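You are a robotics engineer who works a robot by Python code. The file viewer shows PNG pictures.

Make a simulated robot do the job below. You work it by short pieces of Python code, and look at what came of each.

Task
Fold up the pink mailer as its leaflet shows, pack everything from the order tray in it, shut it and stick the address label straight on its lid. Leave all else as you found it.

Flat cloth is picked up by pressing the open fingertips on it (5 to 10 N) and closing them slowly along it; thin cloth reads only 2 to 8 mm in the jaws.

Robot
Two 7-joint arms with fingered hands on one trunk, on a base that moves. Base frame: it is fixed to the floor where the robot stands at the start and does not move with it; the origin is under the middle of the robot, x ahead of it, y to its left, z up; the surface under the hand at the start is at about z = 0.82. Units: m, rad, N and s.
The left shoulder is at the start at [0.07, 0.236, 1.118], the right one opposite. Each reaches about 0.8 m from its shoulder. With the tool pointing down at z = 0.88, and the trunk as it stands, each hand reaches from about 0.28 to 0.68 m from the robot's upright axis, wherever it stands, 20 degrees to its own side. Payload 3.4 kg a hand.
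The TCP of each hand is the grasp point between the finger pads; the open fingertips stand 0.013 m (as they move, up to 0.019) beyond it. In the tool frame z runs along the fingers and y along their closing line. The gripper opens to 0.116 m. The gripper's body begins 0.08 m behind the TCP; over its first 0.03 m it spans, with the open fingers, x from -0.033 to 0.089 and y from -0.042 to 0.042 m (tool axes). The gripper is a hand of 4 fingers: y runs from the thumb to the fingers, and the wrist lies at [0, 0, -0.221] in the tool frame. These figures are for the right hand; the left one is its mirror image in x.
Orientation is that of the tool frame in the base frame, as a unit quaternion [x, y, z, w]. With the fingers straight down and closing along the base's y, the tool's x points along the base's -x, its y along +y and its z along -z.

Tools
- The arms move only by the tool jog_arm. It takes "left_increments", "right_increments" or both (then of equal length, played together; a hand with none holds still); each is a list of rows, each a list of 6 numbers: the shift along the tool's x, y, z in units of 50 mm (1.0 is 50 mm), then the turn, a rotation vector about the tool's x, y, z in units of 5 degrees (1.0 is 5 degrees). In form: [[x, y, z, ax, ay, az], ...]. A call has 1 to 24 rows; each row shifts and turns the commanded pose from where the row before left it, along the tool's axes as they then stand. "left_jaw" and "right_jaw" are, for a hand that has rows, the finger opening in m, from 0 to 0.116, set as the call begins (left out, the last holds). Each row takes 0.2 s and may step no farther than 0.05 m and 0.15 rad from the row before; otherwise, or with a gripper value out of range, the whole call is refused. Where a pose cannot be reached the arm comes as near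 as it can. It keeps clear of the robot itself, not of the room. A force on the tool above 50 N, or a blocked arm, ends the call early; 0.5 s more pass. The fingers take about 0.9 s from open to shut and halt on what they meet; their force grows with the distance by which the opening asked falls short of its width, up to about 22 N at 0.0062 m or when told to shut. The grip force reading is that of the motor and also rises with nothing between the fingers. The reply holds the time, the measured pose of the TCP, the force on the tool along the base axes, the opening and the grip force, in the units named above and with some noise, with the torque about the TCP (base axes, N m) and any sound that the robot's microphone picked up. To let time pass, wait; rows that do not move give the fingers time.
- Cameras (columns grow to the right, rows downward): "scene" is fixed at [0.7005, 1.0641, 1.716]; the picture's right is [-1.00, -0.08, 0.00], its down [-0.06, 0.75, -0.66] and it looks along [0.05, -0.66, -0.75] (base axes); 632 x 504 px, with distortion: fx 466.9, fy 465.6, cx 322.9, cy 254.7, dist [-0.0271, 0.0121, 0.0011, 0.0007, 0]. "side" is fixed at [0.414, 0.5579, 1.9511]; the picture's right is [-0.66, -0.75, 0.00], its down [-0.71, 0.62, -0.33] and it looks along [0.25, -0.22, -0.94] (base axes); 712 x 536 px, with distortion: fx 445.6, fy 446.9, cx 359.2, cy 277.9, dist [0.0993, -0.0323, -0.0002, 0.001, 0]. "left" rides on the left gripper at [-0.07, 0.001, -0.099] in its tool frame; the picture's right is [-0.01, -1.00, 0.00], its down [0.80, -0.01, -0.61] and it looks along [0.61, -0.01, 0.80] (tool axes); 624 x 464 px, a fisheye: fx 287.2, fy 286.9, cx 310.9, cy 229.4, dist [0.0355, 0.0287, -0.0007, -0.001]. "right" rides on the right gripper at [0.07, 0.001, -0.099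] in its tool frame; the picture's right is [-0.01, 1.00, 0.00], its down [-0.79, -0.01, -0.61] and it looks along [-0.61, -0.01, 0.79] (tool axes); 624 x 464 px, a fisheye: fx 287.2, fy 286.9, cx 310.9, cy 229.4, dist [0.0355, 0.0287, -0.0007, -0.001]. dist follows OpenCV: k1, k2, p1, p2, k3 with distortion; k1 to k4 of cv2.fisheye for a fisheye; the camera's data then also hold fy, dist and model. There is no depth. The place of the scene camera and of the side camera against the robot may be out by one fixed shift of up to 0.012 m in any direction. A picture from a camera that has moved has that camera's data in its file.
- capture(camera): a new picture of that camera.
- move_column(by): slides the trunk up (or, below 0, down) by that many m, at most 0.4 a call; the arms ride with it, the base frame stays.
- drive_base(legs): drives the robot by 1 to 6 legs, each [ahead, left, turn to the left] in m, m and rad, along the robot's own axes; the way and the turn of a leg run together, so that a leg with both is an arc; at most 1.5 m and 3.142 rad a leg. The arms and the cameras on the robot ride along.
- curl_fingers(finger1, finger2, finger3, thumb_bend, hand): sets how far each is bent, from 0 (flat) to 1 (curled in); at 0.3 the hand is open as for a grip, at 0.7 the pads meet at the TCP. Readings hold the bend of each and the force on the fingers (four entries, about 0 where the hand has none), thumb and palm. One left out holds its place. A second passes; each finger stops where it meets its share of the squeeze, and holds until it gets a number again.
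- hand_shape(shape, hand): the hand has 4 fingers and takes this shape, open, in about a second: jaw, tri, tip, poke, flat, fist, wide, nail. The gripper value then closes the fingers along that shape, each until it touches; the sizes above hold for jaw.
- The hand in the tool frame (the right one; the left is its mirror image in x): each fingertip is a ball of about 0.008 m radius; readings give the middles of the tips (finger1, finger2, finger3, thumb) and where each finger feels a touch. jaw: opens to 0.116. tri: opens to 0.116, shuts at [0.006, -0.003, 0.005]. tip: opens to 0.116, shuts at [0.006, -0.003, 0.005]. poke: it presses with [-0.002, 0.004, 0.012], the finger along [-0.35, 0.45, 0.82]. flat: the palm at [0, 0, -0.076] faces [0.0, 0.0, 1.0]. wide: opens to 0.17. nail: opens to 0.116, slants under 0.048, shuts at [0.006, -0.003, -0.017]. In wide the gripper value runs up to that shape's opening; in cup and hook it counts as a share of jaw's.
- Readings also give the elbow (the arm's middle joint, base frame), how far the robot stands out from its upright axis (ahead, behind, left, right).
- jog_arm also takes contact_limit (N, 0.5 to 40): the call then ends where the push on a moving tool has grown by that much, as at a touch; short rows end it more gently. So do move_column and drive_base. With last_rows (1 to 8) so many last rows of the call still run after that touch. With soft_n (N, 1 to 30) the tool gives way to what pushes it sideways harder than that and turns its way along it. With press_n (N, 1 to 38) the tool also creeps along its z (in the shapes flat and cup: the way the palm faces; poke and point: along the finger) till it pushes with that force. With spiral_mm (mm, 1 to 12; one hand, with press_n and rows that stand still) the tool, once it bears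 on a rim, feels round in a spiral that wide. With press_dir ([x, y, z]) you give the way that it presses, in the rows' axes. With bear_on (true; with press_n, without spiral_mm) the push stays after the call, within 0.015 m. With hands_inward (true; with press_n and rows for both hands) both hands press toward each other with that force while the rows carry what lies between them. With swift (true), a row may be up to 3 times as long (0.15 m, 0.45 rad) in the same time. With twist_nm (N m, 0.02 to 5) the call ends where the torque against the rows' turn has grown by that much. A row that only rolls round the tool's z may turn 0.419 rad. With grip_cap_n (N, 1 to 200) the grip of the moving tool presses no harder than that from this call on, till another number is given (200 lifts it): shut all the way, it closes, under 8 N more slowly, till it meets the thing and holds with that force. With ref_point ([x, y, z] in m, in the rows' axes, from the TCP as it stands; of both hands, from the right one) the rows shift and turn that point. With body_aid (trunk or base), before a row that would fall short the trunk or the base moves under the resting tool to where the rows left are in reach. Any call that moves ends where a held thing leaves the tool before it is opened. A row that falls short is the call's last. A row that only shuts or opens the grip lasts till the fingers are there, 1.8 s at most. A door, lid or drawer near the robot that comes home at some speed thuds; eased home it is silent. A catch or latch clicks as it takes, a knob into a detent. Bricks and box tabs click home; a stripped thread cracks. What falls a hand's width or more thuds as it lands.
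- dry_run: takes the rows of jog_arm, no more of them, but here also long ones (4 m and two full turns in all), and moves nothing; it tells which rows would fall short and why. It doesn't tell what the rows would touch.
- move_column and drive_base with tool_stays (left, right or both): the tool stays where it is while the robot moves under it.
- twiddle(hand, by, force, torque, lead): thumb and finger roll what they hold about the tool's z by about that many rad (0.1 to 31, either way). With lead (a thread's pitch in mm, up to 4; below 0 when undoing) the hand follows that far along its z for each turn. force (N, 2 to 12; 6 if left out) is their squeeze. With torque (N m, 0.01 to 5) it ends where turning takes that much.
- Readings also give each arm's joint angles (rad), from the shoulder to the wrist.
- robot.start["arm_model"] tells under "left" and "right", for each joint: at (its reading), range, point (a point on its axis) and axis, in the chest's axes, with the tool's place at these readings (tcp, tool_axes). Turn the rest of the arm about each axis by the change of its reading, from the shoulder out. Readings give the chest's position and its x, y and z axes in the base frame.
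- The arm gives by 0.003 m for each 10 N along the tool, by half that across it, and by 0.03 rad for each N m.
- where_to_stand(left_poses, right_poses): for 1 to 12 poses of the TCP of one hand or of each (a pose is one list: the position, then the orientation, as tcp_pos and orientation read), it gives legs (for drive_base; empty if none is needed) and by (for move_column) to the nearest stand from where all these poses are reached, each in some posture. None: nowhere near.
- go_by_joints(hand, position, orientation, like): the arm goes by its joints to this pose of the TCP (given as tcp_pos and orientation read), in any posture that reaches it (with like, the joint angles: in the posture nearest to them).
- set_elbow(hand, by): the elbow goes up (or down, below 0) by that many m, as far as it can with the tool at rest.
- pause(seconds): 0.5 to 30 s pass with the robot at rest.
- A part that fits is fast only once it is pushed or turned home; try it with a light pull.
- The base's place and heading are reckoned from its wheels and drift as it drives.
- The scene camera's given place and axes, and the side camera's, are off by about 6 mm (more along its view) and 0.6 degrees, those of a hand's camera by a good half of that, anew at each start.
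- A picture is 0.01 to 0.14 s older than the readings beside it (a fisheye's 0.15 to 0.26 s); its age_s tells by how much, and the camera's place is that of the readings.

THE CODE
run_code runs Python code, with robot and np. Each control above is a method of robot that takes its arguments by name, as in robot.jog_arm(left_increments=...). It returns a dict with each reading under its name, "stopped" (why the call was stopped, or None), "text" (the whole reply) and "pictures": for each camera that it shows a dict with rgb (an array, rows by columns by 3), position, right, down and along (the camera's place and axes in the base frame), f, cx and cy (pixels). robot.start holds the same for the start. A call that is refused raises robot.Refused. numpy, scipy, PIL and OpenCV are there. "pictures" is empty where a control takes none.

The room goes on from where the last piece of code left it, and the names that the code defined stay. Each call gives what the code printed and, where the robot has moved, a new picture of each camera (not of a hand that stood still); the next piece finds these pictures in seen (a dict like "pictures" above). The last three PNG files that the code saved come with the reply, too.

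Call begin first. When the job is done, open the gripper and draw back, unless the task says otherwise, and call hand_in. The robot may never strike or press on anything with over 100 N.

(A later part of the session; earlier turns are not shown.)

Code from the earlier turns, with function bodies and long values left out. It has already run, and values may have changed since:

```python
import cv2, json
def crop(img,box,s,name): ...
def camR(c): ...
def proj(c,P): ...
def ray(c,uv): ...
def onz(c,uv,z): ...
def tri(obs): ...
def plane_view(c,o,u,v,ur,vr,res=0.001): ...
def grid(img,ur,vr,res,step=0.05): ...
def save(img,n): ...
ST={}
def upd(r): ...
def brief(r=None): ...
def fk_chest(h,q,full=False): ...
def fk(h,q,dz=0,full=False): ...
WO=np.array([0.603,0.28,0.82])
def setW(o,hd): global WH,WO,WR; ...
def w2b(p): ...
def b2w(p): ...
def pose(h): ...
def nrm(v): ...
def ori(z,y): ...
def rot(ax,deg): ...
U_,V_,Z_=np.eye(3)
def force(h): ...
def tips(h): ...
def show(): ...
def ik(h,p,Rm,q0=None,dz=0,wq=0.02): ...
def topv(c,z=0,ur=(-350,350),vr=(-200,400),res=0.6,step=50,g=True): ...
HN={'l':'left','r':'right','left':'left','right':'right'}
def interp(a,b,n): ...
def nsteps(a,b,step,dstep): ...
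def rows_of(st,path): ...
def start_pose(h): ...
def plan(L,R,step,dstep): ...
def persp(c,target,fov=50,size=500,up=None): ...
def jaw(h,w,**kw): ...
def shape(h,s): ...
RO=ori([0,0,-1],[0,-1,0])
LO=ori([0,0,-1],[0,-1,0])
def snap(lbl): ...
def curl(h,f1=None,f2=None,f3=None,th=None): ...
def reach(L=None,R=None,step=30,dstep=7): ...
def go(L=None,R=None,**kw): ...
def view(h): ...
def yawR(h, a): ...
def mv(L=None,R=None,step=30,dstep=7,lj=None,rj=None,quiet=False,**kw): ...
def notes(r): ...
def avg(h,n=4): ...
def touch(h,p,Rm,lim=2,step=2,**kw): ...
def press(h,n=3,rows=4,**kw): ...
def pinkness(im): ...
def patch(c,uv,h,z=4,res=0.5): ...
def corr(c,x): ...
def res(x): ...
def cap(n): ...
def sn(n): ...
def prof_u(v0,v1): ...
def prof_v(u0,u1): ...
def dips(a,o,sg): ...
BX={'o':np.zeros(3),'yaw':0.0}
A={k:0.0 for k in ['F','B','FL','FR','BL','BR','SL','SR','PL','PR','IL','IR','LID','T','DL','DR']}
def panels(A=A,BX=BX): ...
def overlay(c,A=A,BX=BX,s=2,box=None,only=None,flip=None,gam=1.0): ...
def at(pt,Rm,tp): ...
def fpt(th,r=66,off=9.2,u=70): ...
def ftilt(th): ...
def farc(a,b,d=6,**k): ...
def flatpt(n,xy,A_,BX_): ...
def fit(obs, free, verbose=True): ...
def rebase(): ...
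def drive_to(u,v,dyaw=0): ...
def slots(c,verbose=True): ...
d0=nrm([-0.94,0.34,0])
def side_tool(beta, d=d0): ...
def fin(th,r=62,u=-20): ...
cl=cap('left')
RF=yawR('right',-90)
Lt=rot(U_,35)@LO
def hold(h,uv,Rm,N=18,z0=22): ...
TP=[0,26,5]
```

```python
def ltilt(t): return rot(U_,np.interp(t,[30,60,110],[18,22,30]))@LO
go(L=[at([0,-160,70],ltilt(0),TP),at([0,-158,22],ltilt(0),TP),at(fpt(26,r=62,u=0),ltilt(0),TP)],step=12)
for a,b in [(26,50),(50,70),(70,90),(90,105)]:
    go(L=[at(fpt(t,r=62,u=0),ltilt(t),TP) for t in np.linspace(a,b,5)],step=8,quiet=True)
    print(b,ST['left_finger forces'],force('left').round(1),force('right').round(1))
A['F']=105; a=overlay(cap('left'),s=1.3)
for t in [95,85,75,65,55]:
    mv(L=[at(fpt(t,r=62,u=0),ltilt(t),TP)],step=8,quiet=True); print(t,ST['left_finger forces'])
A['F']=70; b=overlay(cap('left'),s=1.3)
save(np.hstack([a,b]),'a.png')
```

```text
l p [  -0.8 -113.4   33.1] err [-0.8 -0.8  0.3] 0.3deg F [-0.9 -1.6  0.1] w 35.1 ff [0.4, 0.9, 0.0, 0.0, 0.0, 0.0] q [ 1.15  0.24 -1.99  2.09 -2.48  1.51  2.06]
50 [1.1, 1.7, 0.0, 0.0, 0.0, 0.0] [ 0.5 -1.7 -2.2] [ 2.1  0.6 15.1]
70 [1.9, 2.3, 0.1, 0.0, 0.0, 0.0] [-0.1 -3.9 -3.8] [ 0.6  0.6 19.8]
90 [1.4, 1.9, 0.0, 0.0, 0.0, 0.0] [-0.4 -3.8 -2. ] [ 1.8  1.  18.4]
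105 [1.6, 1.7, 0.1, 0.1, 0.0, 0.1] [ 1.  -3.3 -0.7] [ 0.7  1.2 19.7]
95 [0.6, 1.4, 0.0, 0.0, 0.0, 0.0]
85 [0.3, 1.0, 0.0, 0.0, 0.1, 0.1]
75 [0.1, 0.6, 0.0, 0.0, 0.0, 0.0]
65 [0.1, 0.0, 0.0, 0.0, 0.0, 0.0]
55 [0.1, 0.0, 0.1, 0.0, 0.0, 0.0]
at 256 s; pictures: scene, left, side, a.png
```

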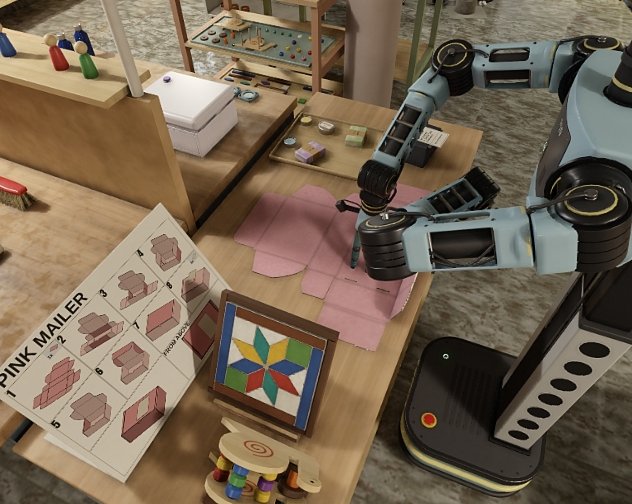

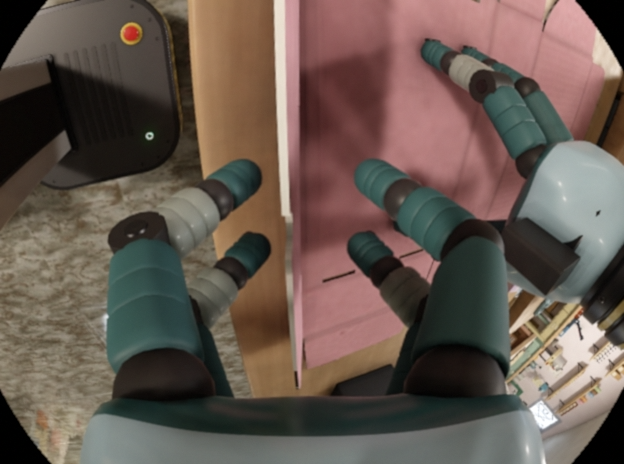

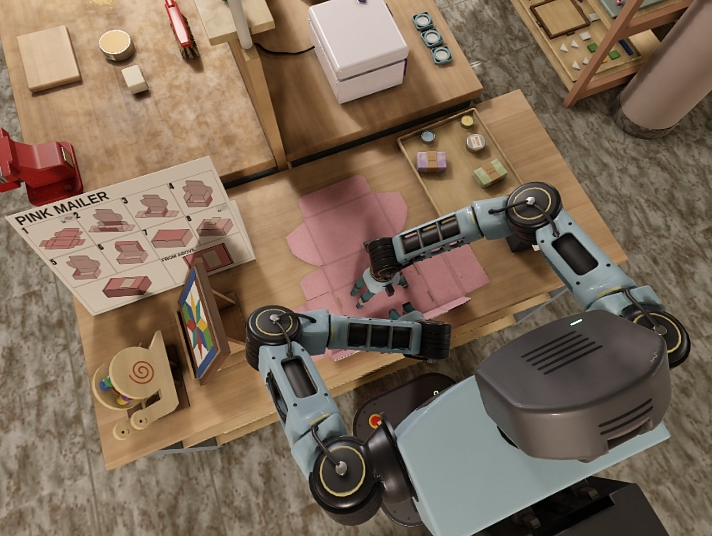

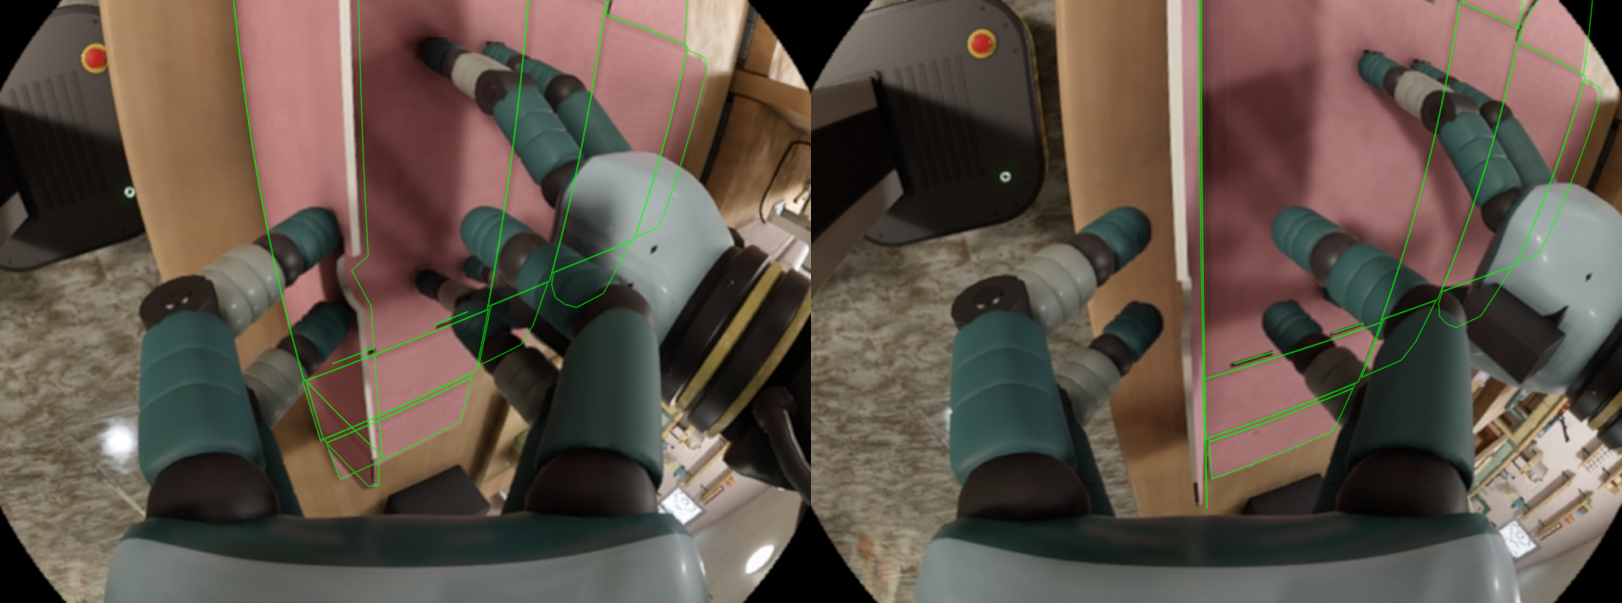

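```python
A['F']=65
go(R=[([0,28,80],RF),([60,40,130],yawR('right',-60)),([180,80,150],RO),([225,140,150],side_tool(60)),([225,150,100],side_tool(35))],rj=116,quiet=True)
jaw('r',60)
Lp=rot(U_,25)@LO
pc=fpt(65,r=52,off=0,u=0)
go(L=[at(pc,Lp,[0,0,5])],step=8)
jaw('l',0,grip_cap_n=15); print(ST['left_grip_width'],ST['left_finger forces'])
G0=at(pc,Lp,[0,0,5])
def lifted(a,G=G0,piv=np.array([0,367.,0])):
    Rr=rot(U_,-a); return (piv+Rr@(G[0]-piv),Rr@G[1])
go(L=[lifted(a) for a in np.linspace(0,15,6)],step=10)
cr=cap('right')
```

```text
l p [  -2.3 -100.7   52.2] err [-2.3 -0.6 -0.6] 0.3deg F [ 0.  -0.1 -0.6] w 34.3 ff [0.0, 0.1, 0.0, 0.0, 0.0, 0.1] q [ 1.2   0.23 -2.02  2.15 -2.56  1.59  2.13]
0.0 [14.0, 12.6, 12.8, 0.0, 13.9, 0.0]
  l p [  0.2 -70.5 172.2] err [ 0.2 -0.   0.3] 0.3deg F [-0.2  0.8 -0.8] w 0.0 ff [15.2, 13.7, 14.2, 0.0, 14.9, 0.0] q [ 1.38  0.35 -1.6   2.18 -1.95  1.64  1.84]
at 274 s; pictures: scene, right, left, side
```

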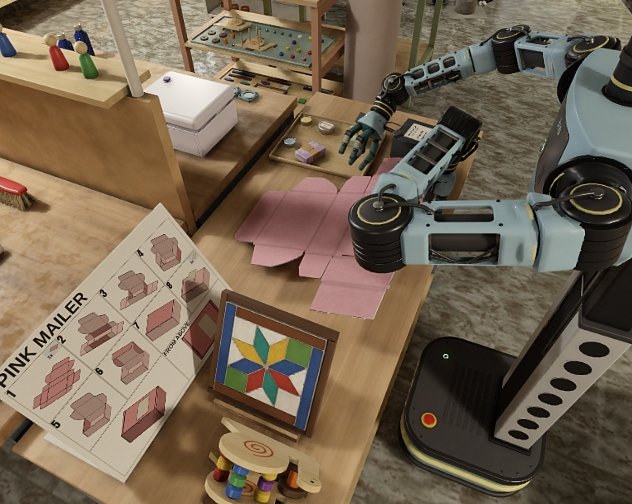

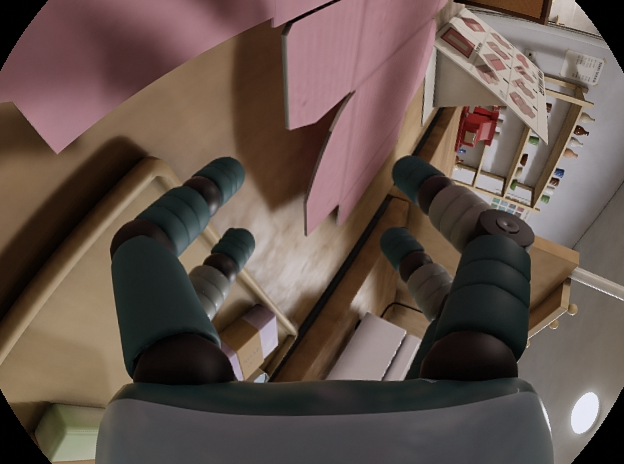

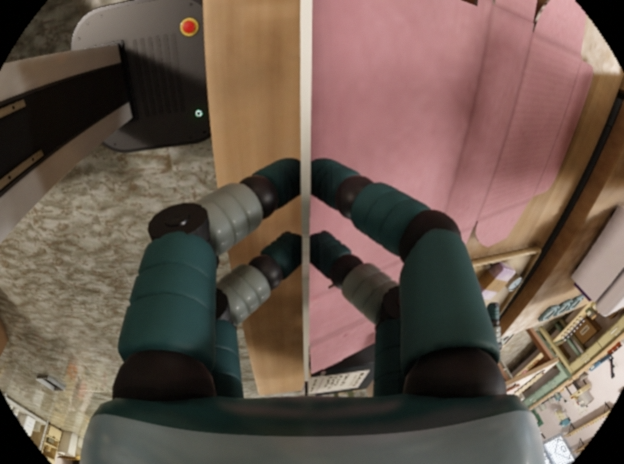

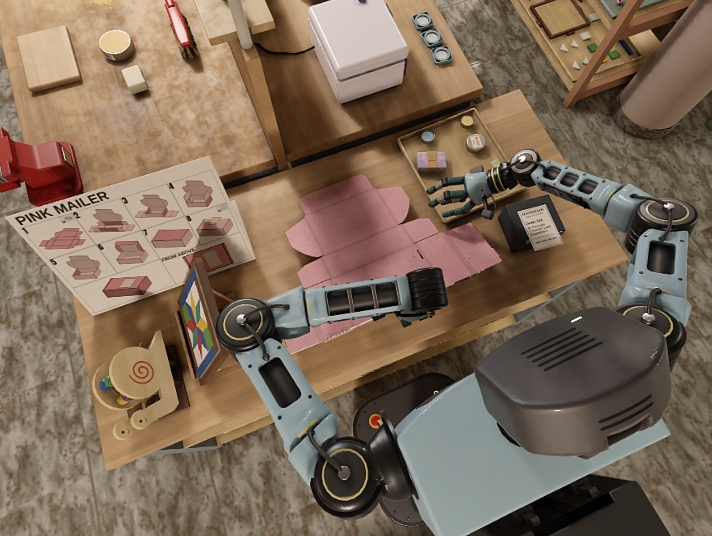

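```python
def onplane(c,uv,ax,val):
    r=ray(c,uv)@WR; o=b2w(c['position']); t=(val-o[ax])/r[:,ax]; return o+r*t[:,None]
print(onplane(cr,[(307,234),(310,190)],0,172).round(1),onplane(cr,[(287,127),(286,30)],0,186.5).round(1),onplane(cr,[(352,92)],0,108).round(1))
def bframe(th):
    t=np.radians(th); er=np.array([0,np.cos(t),np.sin(t)]); n=np.array([0,-np.sin(t),np.cos(t)]); return er,n
def btool(th):
    er,n=bframe(th)
    beta=np.interp(th,[15,50,90,130],[32,15,0,-12]); g=np.interp(th,[15,50,90,130],[-20,-10,10,25])
    w=U_+np.tan(np.radians(beta))*n+np.tan(np.radians(g))*er
    roll=np.interp(th,[0,15,100,130],[0,0,85,105])
    return ori(-w,bframe(roll)[1])
TB_=[19,-38,5]
def bpose(th,r=95,u=106,off=9.2):
    er,n=bframe(th); return at(np.array([u,76,1.1])+r*er-off*n,btool(th),TB_)
q=ST['right_joint angles']
for th in [15,30,50,70,90,110,130]:
    p,Rm=bpose(th); q,e1_,e2_=ik('right',p,Rm,q,wq=0.005)
    pts=b2w(fk('right',q,full=True)[2])
    print(th,p.round(),'wrist',pts[5].round(),'elbow',pts[3].round(),'cam',(p+Rm@[85,0,-99]).round(),'tip2',(p+Rm@[-19,-38,5]).round(),'upper',(p+Rm@[19,38,5]).round(),q.round(2),round(e1_,1),round(e2_,1))
```

```text
[[172.  282.7  17.6]
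 [172.  212.4  38.5]] [[186.5 143.8  50.1]
 [186.5  91.7  66.2]] [[108.  164.7  46. ]]
15 [105. 192.  53.] wrist [284. 100. 145.] elbow [ 378. -150.  291.] cam [146.  75.  94.] tip2 [123. 204.  17.] upper [ 78. 184.  86.] [ 0.86  0.64 -1.37  1.08 -0.48  0.57  1.36] 0.0 0.0
30 [106. 173.  82.] wrist [301.  81. 133.] elbow [ 386. -177.  271.] cam [162.  55.  84.] tip2 [120. 197.  50.] upper [ 83. 153. 112.] [ 0.69  0.67 -1.14  1.13 -0.4   0.7   0.94] 0.0 0.0
50 [108. 138. 110.] wrist [319.  71. 118.] elbow [ 385. -193.  257.] cam [182.  40.  66.] tip2 [115. 174.  89.] upper [ 91. 104. 131.] [ 0.59  0.66 -0.99  1.1  -0.37  0.98  0.49] 0.0 0.0
70 [107.  97. 125.] wrist [326.  69. 135.] elbow [ 397. -198.  263.] cam [202.  36.  60.] tip2 [107. 139. 118.] upper [ 96.  56. 131.] [ 0.58  0.71 -0.98  1.18 -0.47  1.12  0.21] 0.0 0.0
90 [106.  53. 125.] wrist [324.  53. 163.] elbow [ 421. -213.  277.] cam [218.  32.  61.] tip2 [100.  95. 132.] upper [103.  12. 115.] [ 0.56  0.82 -0.98  1.38 -0.62  1.11 -0.03] 0.0 0.0
110 [105.  14. 112.] wrist [315.  12. 182.] elbow [ 447. -240.  292.] cam [226.  15.  63.] tip2 [ 94.  51. 130.] upper [106. -24.  91.] [ 0.48  0.96 -0.98  1.64 -0.76  0.94 -0.2 ] 0.0 0.0
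130 [102. -20.  88.] wrist [299. -47. 186.] elbow [ 468. -269.  309.] cam [229. -12.  59.] tip2 [ 89.  13. 112.] upper [106. -51.  60.] [ 0.37  1.1  -1.01  1.88 -0.93  0.65 -0.3 ] 0.0 0.0
at 274 s; pictures: none, as the robot has not moved
```

```python
from matplotlib.path import Path as MPath
```

```text
Traceback (most recent call last):
  File "code31", line 2, in <module>
    from matplotlib.path import Path as MPath
ModuleNotFoundError: No module named 'matplotlib'
at 274 s; pictures: none, as the robot has not moved
```

```python
def jawtips(w,h='right'):
    y=max(5,w/2+8); s=1 if h=='right' else -1
    return np.array([[19*s,y,5],[-19*s,y,5],[-19*s,-y,5],[19*s,-y,5]],float)
def hand_spheres(h,tp):
    s=1 if h=='right' else -1; out=[]
    for i,t in enumerate(tp):
        sg=1 if i<2 else -1; b=np.array([27.,-84]); e=np.array([t[1]*sg,t[2]]); d=e-b; L=np.linalg.norm(d)
        hh=np.sqrt(max(49.7**2-(L/2)**2,0)); k=b+d/2+hh*np.array([d[1],-d[0]])/L
        x0=19*np.sign(t[0]) if abs(t[0])>12 else 19*s
        B=np.array([x0,b[0]*sg,b[1]]); K=np.array([(x0+t[0])/2,k[0]*sg,k[1]]); nm=['f1','f2','f3','th'][i]
        out.append((nm+'tip',np.array(t,float),8))
        for a in (0.25,0.45,0.65,0.85): out.append((nm+'dist',t+(K-t)*a,8.5+1.5*a))
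        for a in (0,0.25,0.5,0.75,1): out.append((nm+'prox',K+(B-K)*a,11))
    for x in (-22,0,22):
        for y in (-31,-15,0,15,31):
            for z in (-92,-108): out.append(('palm',np.array([x,y,z],float),12))
    out+=[('body',np.array([0,0,-130.]),36),('body',np.array([0,0,-160.]),33),('body',np.array([0,0,-185.]),38),('wrist',np.array([0,0,-221.]),52)]
    out+=[('cam',np.array([s*x,0,z],float),r) for x,z,r in ((45,-118,10),(60,-113,12),(76,-106,16))]
    return out
def poly_dist(P,T,pts):
    Q=(P-T[1])@T[0]; q=(pts-T[1])@T[0]; cnt=Q[:,:2].astype(np.float32)
    d2=np.array([max(0,-cv2.pointPolygonTest(cnt,(float(a),float(b)),True)) for a,b in q[:,:2]])
    return np.hypot(d2,q[:,2])
PN=['base','F','B','LID','T','FL','FR','BL','BR','SL','SR','PL','PR','IL','IR','DL','DR']
def clear(h,ps,tp,A_=None,lim=6,BX_=None):
    h=HN[h]; p,Rm=ps; sp=hand_spheres(h,tp); pts=np.array([p+Rm@s[1] for s in sp]); rr=np.array([s[2] for s in sp])
    P=panels({**A,**(A_ or {})},BX_ or BX); res={}
    ds={n:poly_dist(P[n],P['T_'+n],pts)-rr-1.1 for n in PN}; ds['table']=pts[:,2]-rr+(pts[:,1]<-140)*100
    for nm,(lo,hi) in OBST.items():
        q=b2o(pts); ds[nm]=np.linalg.norm(np.maximum(np.maximum(lo-q,q-hi),0),axis=1)-rr
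    for n,d in ds.items():
        for s,x in zip(sp,d):
            if x<lim: k=s[0]+'-'+n; res[k]=min(res.get(k,99),round(float(x)))
    return res
W_OB=(WO.copy(),WR.copy())
def b2o(p): return (w2b(p)-W_OB[0])@W_OB[1]*1000
OBST={'tray':(np.array([232,122,0]),np.array([500,440,22])),'soap':(np.array([250,265,0]),np.array([350,360,40])),'disp':(np.array([365,-30,0]),np.array([495,85,88])),
      'label':(np.array([375,-65,76]),np.array([470,0,88])),'easel':(np.array([-520,-30,0]),np.array([-355,220,235])),'leaflet':(np.array([-700,240,0]),np.array([-265,440,290]))}
def btool(th):
    er,n=bframe(th)
    beta=np.interp(th,[15,50,90,130],[32,15,0,-20]); g=np.interp(th,[15,50,90,130],[-4,0,3,8])
    w=U_+np.tan(np.radians(beta))*n+np.tan(np.radians(g))*er
    roll=np.interp(th,[0,15,100,130],[0,5,92,116])
    return ori(-w,bframe(roll)[1])
def bpose(th,r=98,u=112,off=9.2):
    er,n=bframe(th); return at(np.array([u,76,1.1])+r*er-off*n,btool(th),TB_)
LH=rot(U_,42)@LO; LHp=at([40,-15,10.5],LH,[0,5,4])
for dz in (-0.06,):
  q=ST['right_joint angles']
  for th in [15,30,50,70,90,110,130]:
    p,Rm=bpose(th); q,e1_,e2_=ik('right',p,Rm,q,wq=0.005,dz=dz)
    pts=b2w(fk('right',q,dz,full=True)[2])
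    print(th,'wrist',pts[5].round(),'elbow',pts[3].round(),q.round(2),round(e1_,1),clear('r',(p,Rm),jawtips(60),{'B':th}),clear('l',LHp,jawtips(0,'left'),{'B':th}))
print(ik('left',*LHp,dz=-0.06))
```

```text
15 wrist [288. 148. 164.] elbow [ 378. -120.  277.] [ 1.11  0.64 -1.5   1.05 -0.61  0.84  1.44] 0.0 {'thtip-LID': 2, 'f3dist-DR': -5, 'f3prox-DR': -8, 'thtip-DR': 0, 'thdist-DR': -9, 'thprox-DR': 4} {'f1tip-base': -2, 'f1dist-base': -1, 'f1prox-base': 5, 'f2tip-base': -2, 'f2dist-base': -1, 'f2prox-base': 5, 'f1prox-F': 0, 'f2prox-F': 0, 'palm-F': -7, 'f1tip-table': 0, 'f1dist-table': 2, 'f2tip-table': 0, 'f2dist-table': 2}
30 wrist [304. 118. 160.] elbow [ 405. -150.  263.] [ 0.97  0.76 -1.33  1.23 -0.54  0.81  1.09] 0.0 {'thtip-LID': 2, 'f3dist-DR': 0, 'f3prox-DR': -7, 'thtip-DR': 0, 'thdist-DR': -5, 'thprox-DR': 4} {'f1tip-base': -2, 'f1dist-base': -1, 'f1prox-base': 5, 'f2tip-base': -2, 'f2dist-base': -1, 'f2prox-base': 5, 'f1prox-F': 0, 'f2prox-F': 0, 'palm-F': -7, 'f1tip-table': 0, 'f1dist-table': 2, 'f2tip-table': 0, 'f2dist-table': 2}
50 wrist [322.  92. 148.] elbow [ 420. -180.  246.] [ 0.79  0.82 -1.14  1.33 -0.45  0.91  0.62] 0.0 {'thtip-LID': 2, 'f3dist-DR': 6, 'f3prox-DR': -3, 'thtip-DR': 0, 'thdist-DR': 0} {'f1tip-base': -2, 'f1dist-base': -1, 'f1prox-base': 5, 'f2tip-base': -2, 'f2dist-base': -1, 'f2prox-base': 5, 'f1prox-F': 0, 'f2prox-F': 0, 'palm-F': -7, 'f1tip-table': 0, 'f1dist-table': 2, 'f2tip-table': 0, 'f2dist-table': 2}
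70 wrist [331.  68. 140.] elbow [ 431. -203.  237.] [ 0.66  0.87 -1.03  1.42 -0.42  1.02  0.22] 0.0 {'thtip-LID': 2, 'f3tip-DR': 6, 'f3prox-DR': 0, 'thtip-DR': 0, 'thdist-DR': 2} {'f1tip-base': -2, 'f1dist-base': -1, 'f1prox-base': 5, 'f2tip-base': -2, 'f2dist-base': -1, 'f2prox-base': 5, 'f1prox-F': 0, 'f2prox-F': 0, 'palm-F': -7, 'f1tip-table': 0, 'f1dist-table': 2, 'f2tip-table': 0, 'f2dist-table': 2}
90 wrist [337.  50. 135.] elbow [ 438. -220.  234.] [ 0.58  0.91 -0.96  1.48 -0.46  1.13 -0.14] 0.0 {'thtip-LID': 2, 'f3tip-DR': 6, 'thtip-DR': 0, 'thdist-DR': 3, 'wrist-disp': 3} {'f1tip-base': -2, 'f1dist-base': -1, 'f1prox-base': 5, 'f2tip-base': -2, 'f2dist-base': -1, 'f2prox-base': 5, 'f1prox-F': 0, 'f2prox-F': 0, 'palm-F': -7, 'f1tip-table': 0, 'f1dist-table': 2, 'f2tip-table': 0, 'f2dist-table': 2}
110 wrist [338.  40. 143.] elbow [ 446. -228.  239.] [ 0.56  0.96 -0.96  1.55 -0.58  1.2  -0.4 ] 0.0 {'thtip-LID': 2, 'thtip-DR': 0, 'thdist-DR': 5} {'f1tip-base': -2, 'f1dist-base': -1, 'f1prox-base': 5, 'f2tip-base': -2, 'f2dist-base': -1, 'f2prox-base': 5, 'f1prox-F': 0, 'f2prox-F': 0, 'palm-F': -7, 'f1tip-table': 0, 'f1dist-table': 2, 'f2tip-table': 0, 'f2dist-table': 2}
130 wrist [330.  18. 157.] elbow [ 460. -241.  253.] [ 0.54  1.04 -0.98  1.7  -0.75  1.14 -0.55] 0.0 {'thtip-LID': 2, 'thtip-DR': 0} {'f1tip-base': -2, 'f1dist-base': -1, 'f1prox-base': 5, 'f2tip-base': -2, 'f2dist-base': -1, 'f2prox-base': 5, 'f1prox-F': 0, 'f2prox-F': 0, 'palm-F': -7, 'f1tip-table': 0, 'f1dist-table': 2, 'f2tip-table': 0, 'f2dist-table': 2}
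(array([ 1.2773,  0.0712, -2.0315,  1.9257, -2.682 ,  1.6116,  2.1181]), np.float64(0.01370939699750009), np.float64(0.029814511046391))
at 274 s; pictures: none, as the robot has not moved
```

```python
def btool(th):
    er,n=bframe(th)
    beta=np.interp(th,[15,50,90,130],[30,12,-5,-22]); g=np.interp(th,[15,50,90,130],[-3,8,14,14])
    w=U_+np.tan(np.radians(beta))*n+np.tan(np.radians(g))*er
    roll=np.interp(th,[0,15,100,130],[0,5,94,120])
    return ori(-w,bframe(roll)[1])
TB_=[19,-28,5]
def bpose(th,r=98,u=122,off=9.2):
    er,n=bframe(th); return at(np.array([u,76,1.1])+r*er-off*n,btool(th),TB_)
q=ST['right_joint angles']; dz=-0.05
for th in [15,30,50,70,90,110,130]:
    p,Rm=bpose(th); q,e1_,e2_=ik('right',p,Rm,q,wq=0.005,dz=dz)
    pts=b2w(fk('right',q,dz,full=True)[2])
    print(th,'wrist',pts[5].round(),'elbow',pts[3].round(),round(e1_,1),clear('r',(p,Rm),jawtips(40),{'B':th},lim=8))
Rin=ori([-np.cos(np.radians(30)),0.02,-np.sin(np.radians(30))],rot(U_,-10)@Z_)
pin=lambda u,z=20:at([u,178,z],Rin,TB_)
print(clear('r',pin(185,24),jawtips(40),lim=8), pin(122)[0]+jawtips(40)@Rin.T)
r=upd(robot.move_column(by=-0.05,tool_stays='both')); print(notes(r))
go(R=[at([200,175,60],Rin,TB_),pin(185,23)],rj=40,step=12)
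```

```text
15 wrist [307. 152. 150.] elbow [ 367. -120.  275.] 0.0 {'f3tip-DR': 7, 'f3dist-DR': 2, 'f3prox-DR': 4, 'thtip-DR': 0, 'thdist-DR': -3}
30 wrist [322. 137. 151.] elbow [ 386. -138.  267.] 0.0 {'f3tip-DR': 6, 'f3dist-DR': 6, 'f3prox-DR': 2, 'thtip-DR': 0, 'thdist-DR': 0}
50 wrist [333. 125. 156.] elbow [ 400. -153.  262.] 0.0 {'f3tip-DR': 6, 'f3dist-DR': 8, 'f3prox-DR': 5, 'thtip-DR': 0, 'thdist-DR': 2}
70 wrist [338. 104. 164.] elbow [ 419. -174.  261.] 0.0 {'f3tip-LID': 8, 'f3tip-DR': 5, 'thtip-DR': 0, 'thdist-DR': 4}
90 wrist [338.  79. 176.] elbow [ 438. -195.  265.] 0.0 {'f3tip-LID': 6, 'f3tip-DR': 4, 'thtip-DR': 0, 'thdist-DR': 6}
110 wrist [336.  50. 177.] elbow [ 453. -216.  270.] 0.0 {'f3tip-LID': 6, 'f3tip-DR': 5, 'thtip-DR': 0, 'thdist-DR': 7}
130 wrist [329.  17. 179.] elbow [ 467. -236.  279.] 0.0 {'f3tip-LID': 7, 'f3tip-DR': 6, 'thtip-DR': 0}
{'f3dist-tray': -9, 'f3prox-tray': -11, 'thdist-tray': -2, 'thprox-tray': -5} [[ 94.8301 189.7744  67.5306]
 [ 99.4691 226.9171  60.9814]
 [126.639  215.1428  13.4507]
 [122.     178.      20.    ]]
[]
DRY: right hand would fall short: row 4, 5 (row 4: the arm is stretched; short by 0.018 m and 0.0 rad; the last pose is in reach with the trunk moved by -0.05 m; with body_aid the robot looks for a place from which the rows are in reach)
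right fingertips at the last pose, as now bent (base frame): [[0.752, 0.073, 0.901], [0.786, 0.058, 0.894], [0.76, 0.027, 0.83], [0.727, 0.042, 0.836]]
Traceback (most recent call last):
  File "code33", line 20, in <module>
    go(R=[at([200,175,60],Rin,TB_),pin(185,23)],rj=40,step=12)
    ~~^^^^^^^^^^^^^^^^^^^^^^^^^^^^^^^^^^^^^^^^^^^^^^^^^^^^^^^^
  File "code13", line 10, in go
    if not reach(L,R): raise RuntimeError('not in reach')
                       ^^^^^^^^^^^^^^^^^^^^^^^^^^^^^^^^^^
RuntimeError: not in reach
at 276 s; pictures: scene, side
```

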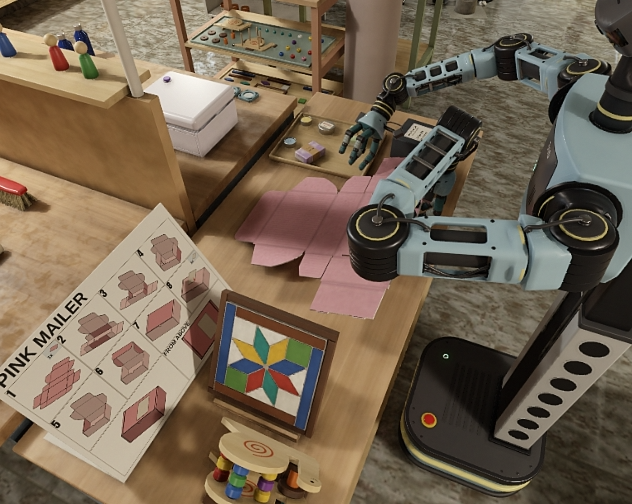

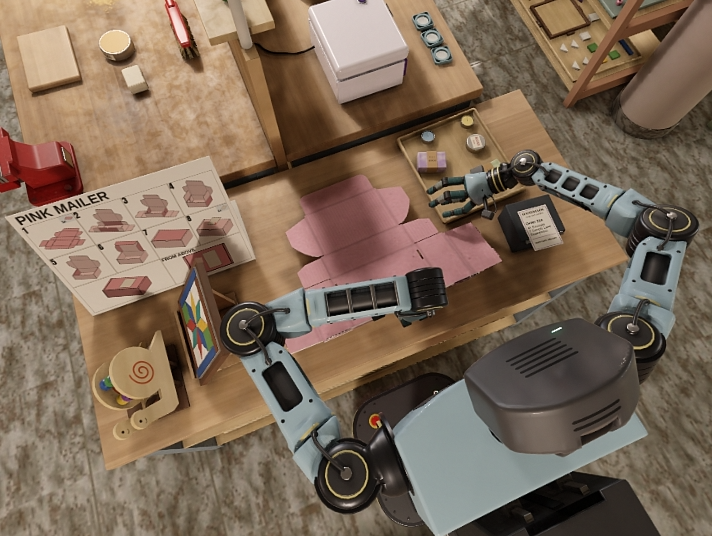

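```python
def sidetool(beta,g,roll=-8,s=1):
    w=np.array([s*np.cos(np.radians(g)),np.sin(np.radians(g)),0])*np.cos(np.radians(beta))+Z_*np.sin(np.radians(beta))
    return ori(-w,rot(U_,roll)@Z_)
pts_=[at([182,172,75],sidetool(48,-15),TB_),at([180,172,22],sidetool(48,-15),TB_),at([150,176,20],sidetool(38,-8),TB_),at([124,178,19],sidetool(31,-3),TB_)]
for p in pts_: print(clear('r',p,jawtips(40),lim=8),(p[0]+jawtips(40)@p[1].T).round().tolist())
go(R=pts_[:2],rj=40,step=10)
```

```text
{} [[145.0, 193.0, 112.0], [160.0, 228.0, 107.0], [197.0, 207.0, 70.0], [182.0, 172.0, 75.0]]
{'f3dist-tray': 2, 'f3prox-tray': 3} [[143.0, 193.0, 59.0], [158.0, 228.0, 54.0], [195.0, 207.0, 17.0], [180.0, 172.0, 22.0]]
{'f3tip-DR': 5, 'f3dist-DR': 7, 'f3tip-table': 7} [[118.0, 190.0, 63.0], [127.0, 227.0, 58.0], [159.0, 213.0, 15.0], [150.0, 176.0, 20.0]]
{'f3tip-DR': 4, 'f3dist-DR': 4, 'f3prox-DR': 8, 'f3tip-table': 6, 'f3dist-table': 6, 'f3prox-table': 8} [[96.0, 188.0, 66.0], [101.0, 226.0, 61.0], [129.0, 215.0, 14.0], [124.0, 178.0, 19.0]]
  r p [171.1 199.4  39.7] err [-1.3  0.5 -2. ] 0.4deg F [ 0.6 -0.4 -0.3] w 39.5 ff [0.0, 0.1, 0.0, 0.0, 0.0, 0.1] q [ 1.26  0.69 -1.69  1.05 -0.84  0.87  1.96]
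at 279 s; pictures: scene, right, side
```

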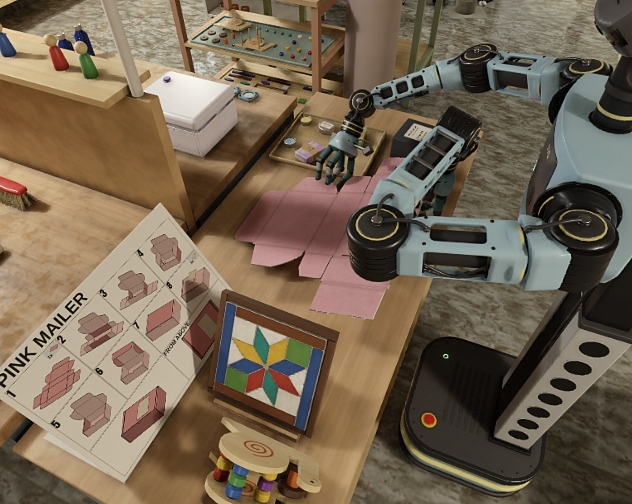

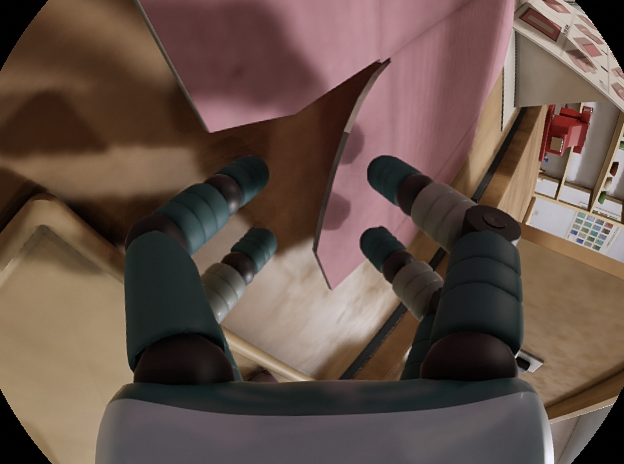

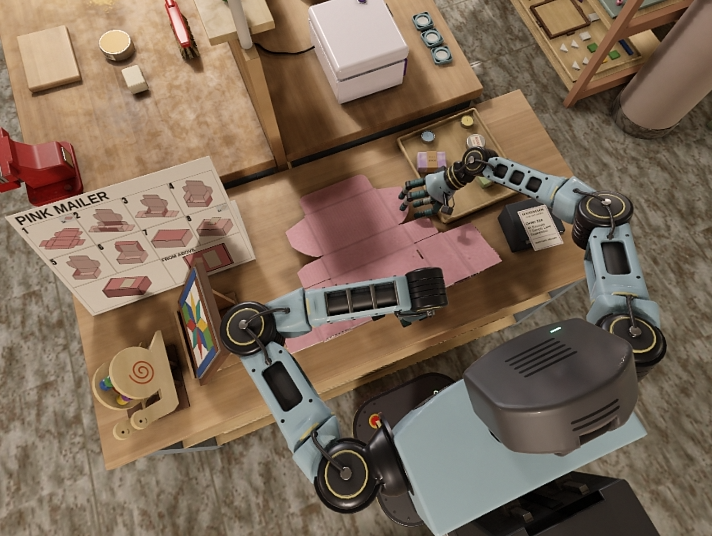

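```python
go(R=pts_[2:],step=8)
go(L=[lifted(a) for a in np.linspace(15,0.2,6)],step=10)
jaw('l',50); jaw('l',50)
p,Rm=pose('left')
go(L=[(p-Rm[:,2]*20+[0,0,30],Rm),([20,-45,110],rot(U_,25)@LO)],step=12)
upd(robot.pause(seconds=0.5)); cl=cap('left'); A['B']=14
save(overlay(cl,s=2),'a.png')
```

```text
r p [118.3 202.2  43.7] err [1.5 0.5 1.1] 0.4deg F [-1.  -0.2 -0.1] w 39.5 ff [0.0, 0.1, 0.0, 0.1, 0.1, 0.0] q [ 1.12  0.36 -1.47  0.47 -0.61  1.24  1.46]
  l p [  -0.9 -100.2   54.9] err [-0.9 -0.3  0.5] 0.5deg F [-1.   0.5 -0.5] w 0.0 ff [14.7, 13.8, 15.9, 0.0, 13.0, 0.0] q [ 1.29  0.23 -1.92  2.26 -2.41  1.67  2.14]
  l p [ 21.1 -43.4 110. ] err [1.1 1.6 0. ] 0.2deg F [0.2 0.4 0.6] w 49.7 ff [0.1, 0.0, 0.0, 0.1, 0.0, 0.1] q [ 1.46  0.22 -1.77  2.15 -2.19  1.63  1.99]
at 290 s; pictures: scene, right, left, side, a.png
```

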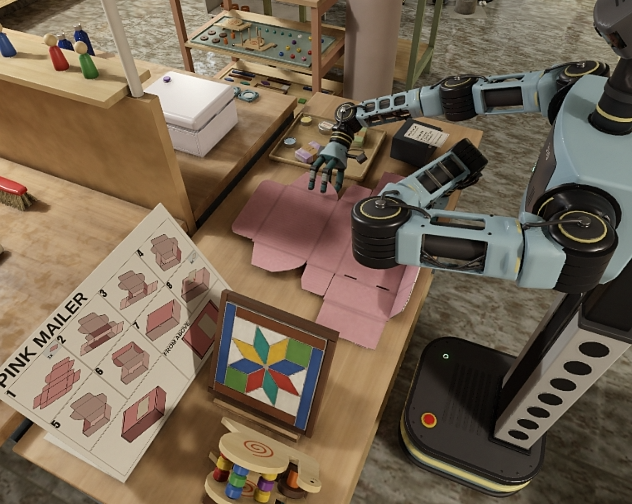

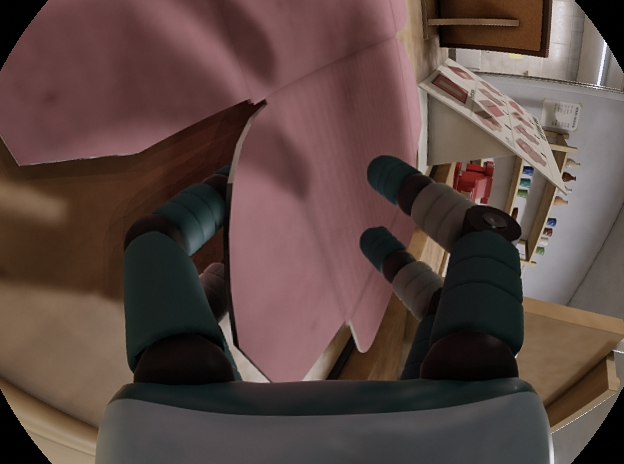

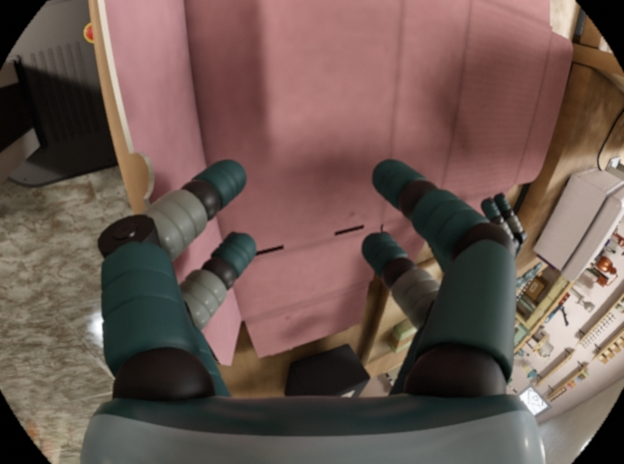

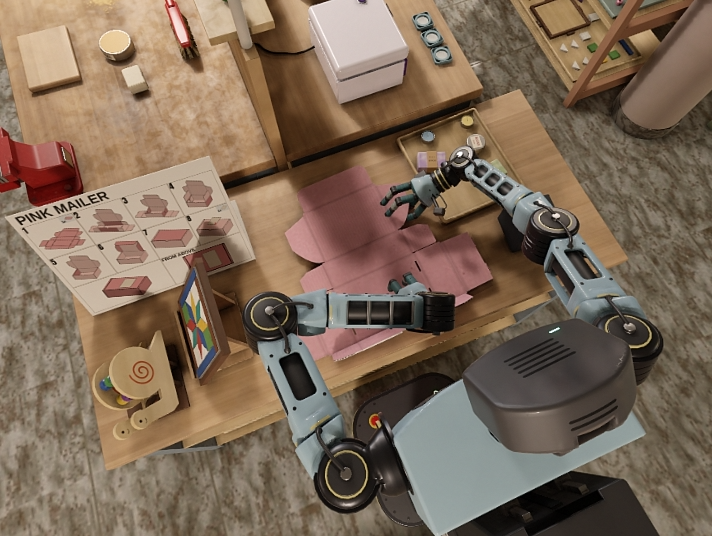

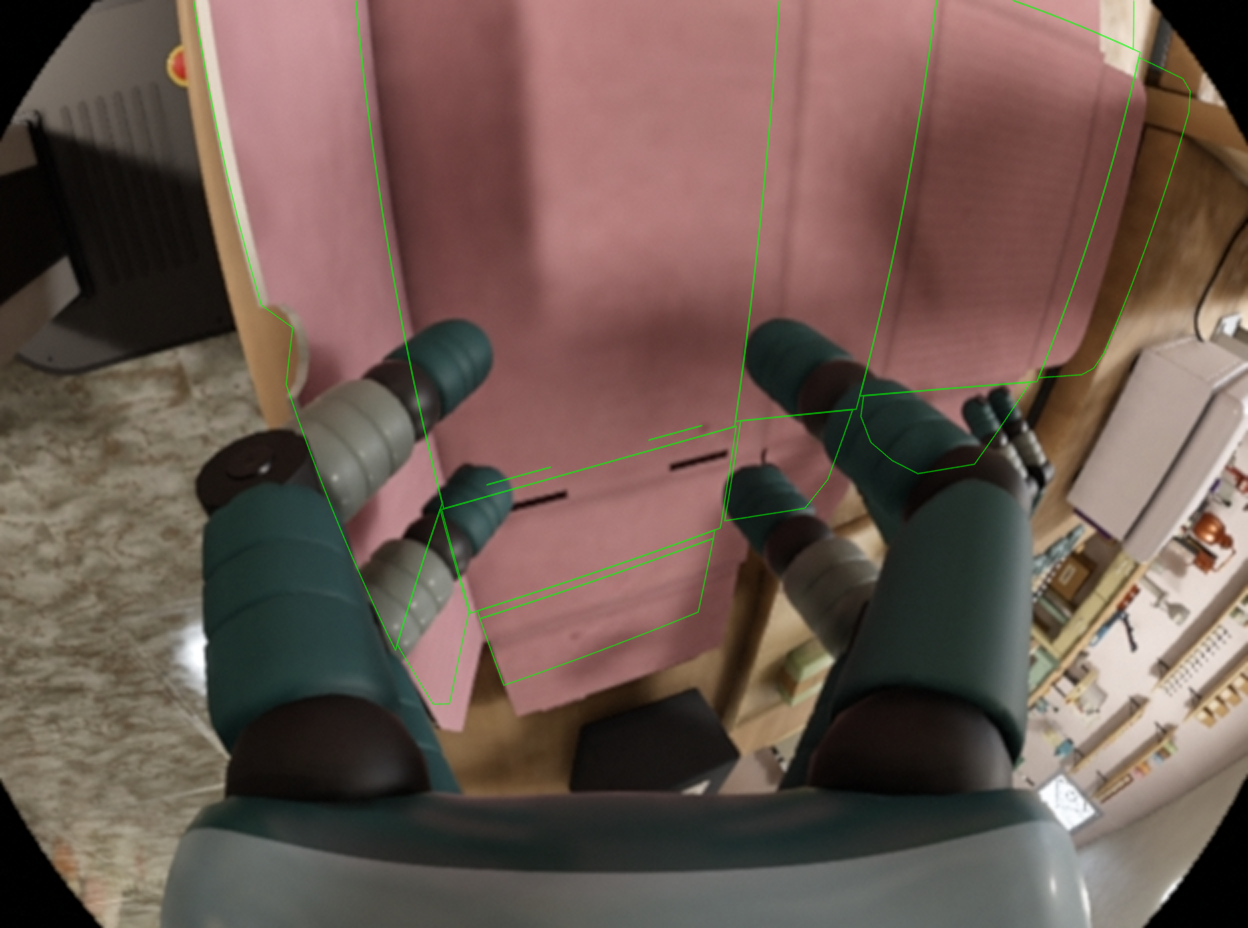

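```python
jaw('l',0,grip_cap_n=200)
LH=rot(U_,40)@LO
go(L=[at([40,-10,70],LH,[0,5,4]),at([40,-10,14],LH,[0,5,4])],step=8)
press('l',20,10,bear_on=True,press_dir=[float(x) for x in LH.T@-Z_])
print(tips('left').round(1))
upd(robot.pause(seconds=0.5)); cl=cap('left'); cr=cap('right')
save(np.hstack([overlay(cl,s=1.3),overlay(cr,s=1.3)]),'a.png'); slots(cl)
```

```text
l p [ 41.5 -10.5  22.3] err [ 1.5 -1.8  2. ] 0.3deg F [0.3 1.1 1.9] w 0.0 ff [0.0, 0.0, 0.0, 0.0, 0.1, 0.0] q [ 1.34  0.04 -2.07  1.92 -2.61  1.56  2.16]
  press>> [] [ 40.9 -11.3  14. ] [-0.7 -0.  18.5] [0.0, 0.0, 0.0, 0.0, 0.1, 0.6]
[[ 21.5 -10.6   9.3]
 [ 60.2 -12.1   9.4]
 [ 59.6  -5.5  14.4]
 [ 21.7  -3.5  14.2]]
slot 1 -40 [113.2 -37.7] 5.2 26.8
at 299 s; pictures: scene, left, side, a.png
```

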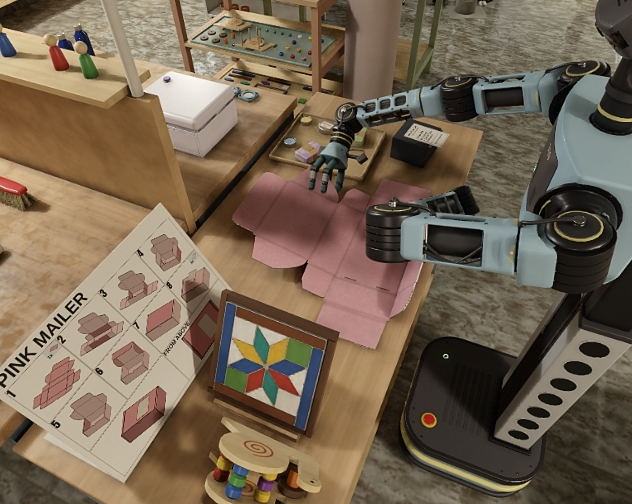

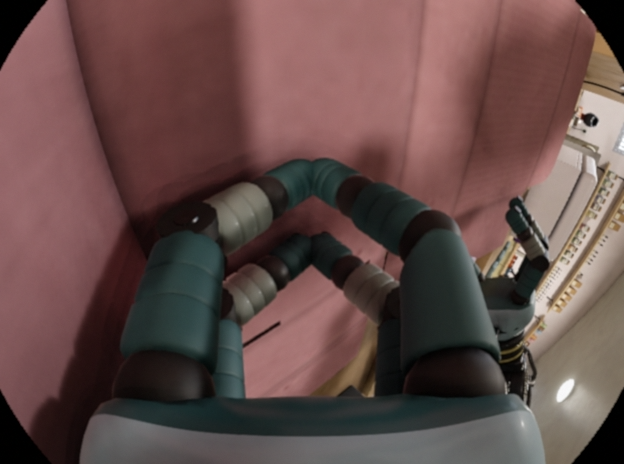

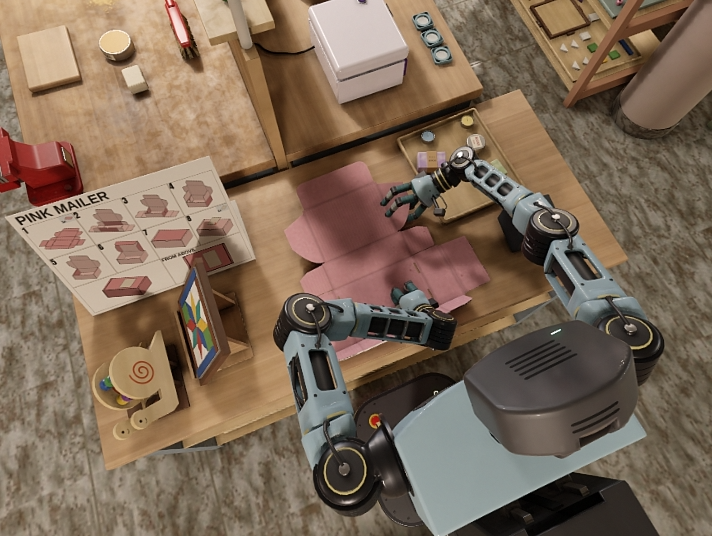

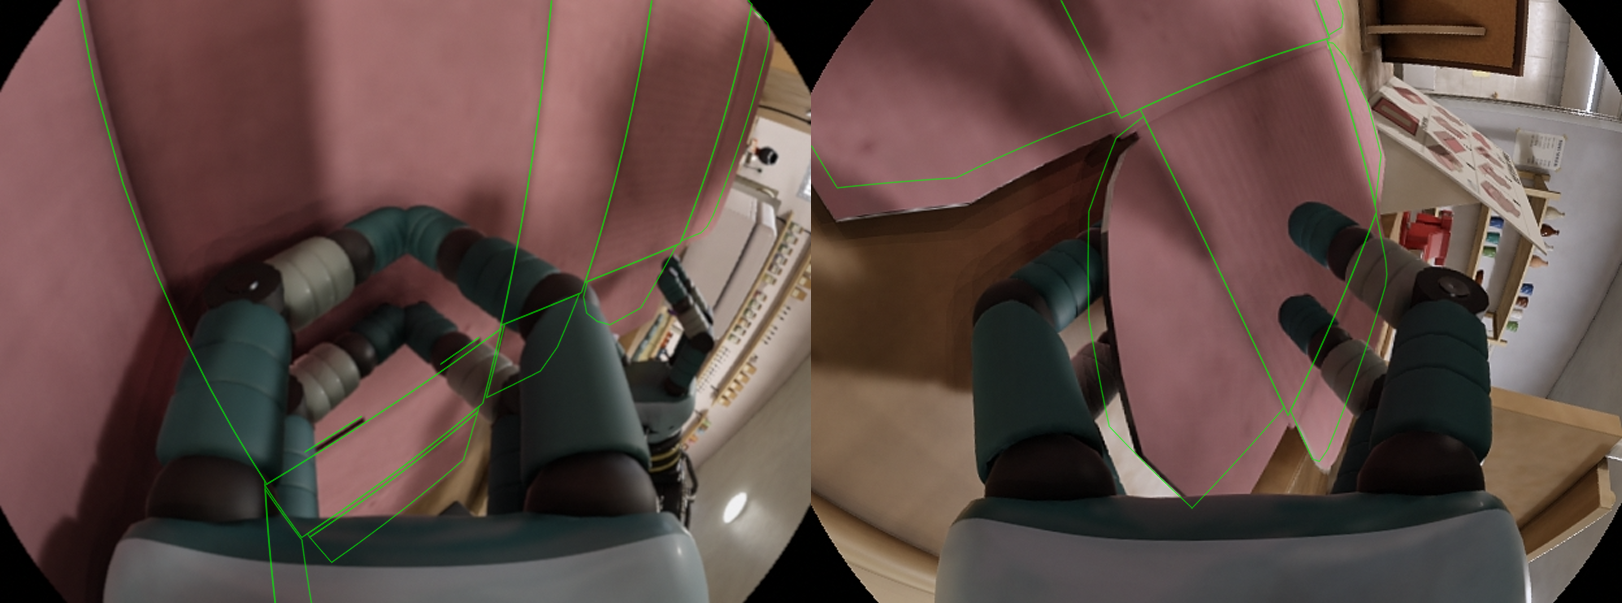

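```python
fit([(cr,'BR',(186.5,133),(19.2,168.5)),(cr,'BR',(165,144),(122,157)),(cr,'LID',(106,153),(251,103)),(cl,'base',(111.5,-25),(280,323))],['u','v','B'])
rebase()
go(R=[bpose(t) for t in np.linspace(18,54,7)],step=10); print(force('left'))
A['B']=54; a=overlay(cap('right'),s=1.3)
go(R=[bpose(t) for t in np.linspace(54,90,7)],step=10); print(force('left'))
A['B']=90; b=overlay(cap('right'),s=1.3)
save(np.hstack([a,b]),'a.png')
```

```text
{'u': 2.3, 'v': 5.1, 'B': 13.8} res [3.7 9.4 3.8 5.3]
  r p [118.9 133.4 109.2] err [-0.2 -0.3  0.9] 0.3deg F [-1.   3.3 -1.5] w 39.8 ff [0.0, 0.1, 0.0, 0.0, 3.0, 0.0] q [ 0.87  0.73 -1.15  1.1  -0.55  1.16  0.52]
[-0.4577  0.4905 19.2   ]
  r p [122.1  60.3 121.8] err [-1.6  0.3 -0.3] 0.3deg F [-0.8  2.1  1.2] w 40.2 ff [0.0, 0.0, 0.0, 0.1, 2.2, 0.0] q [ 0.74  0.89 -1.04  1.41 -0.64  1.2  -0.03]
[-1.1399 -0.0238 20.7   ]
at 305 s; pictures: scene, right, side, a.png
```

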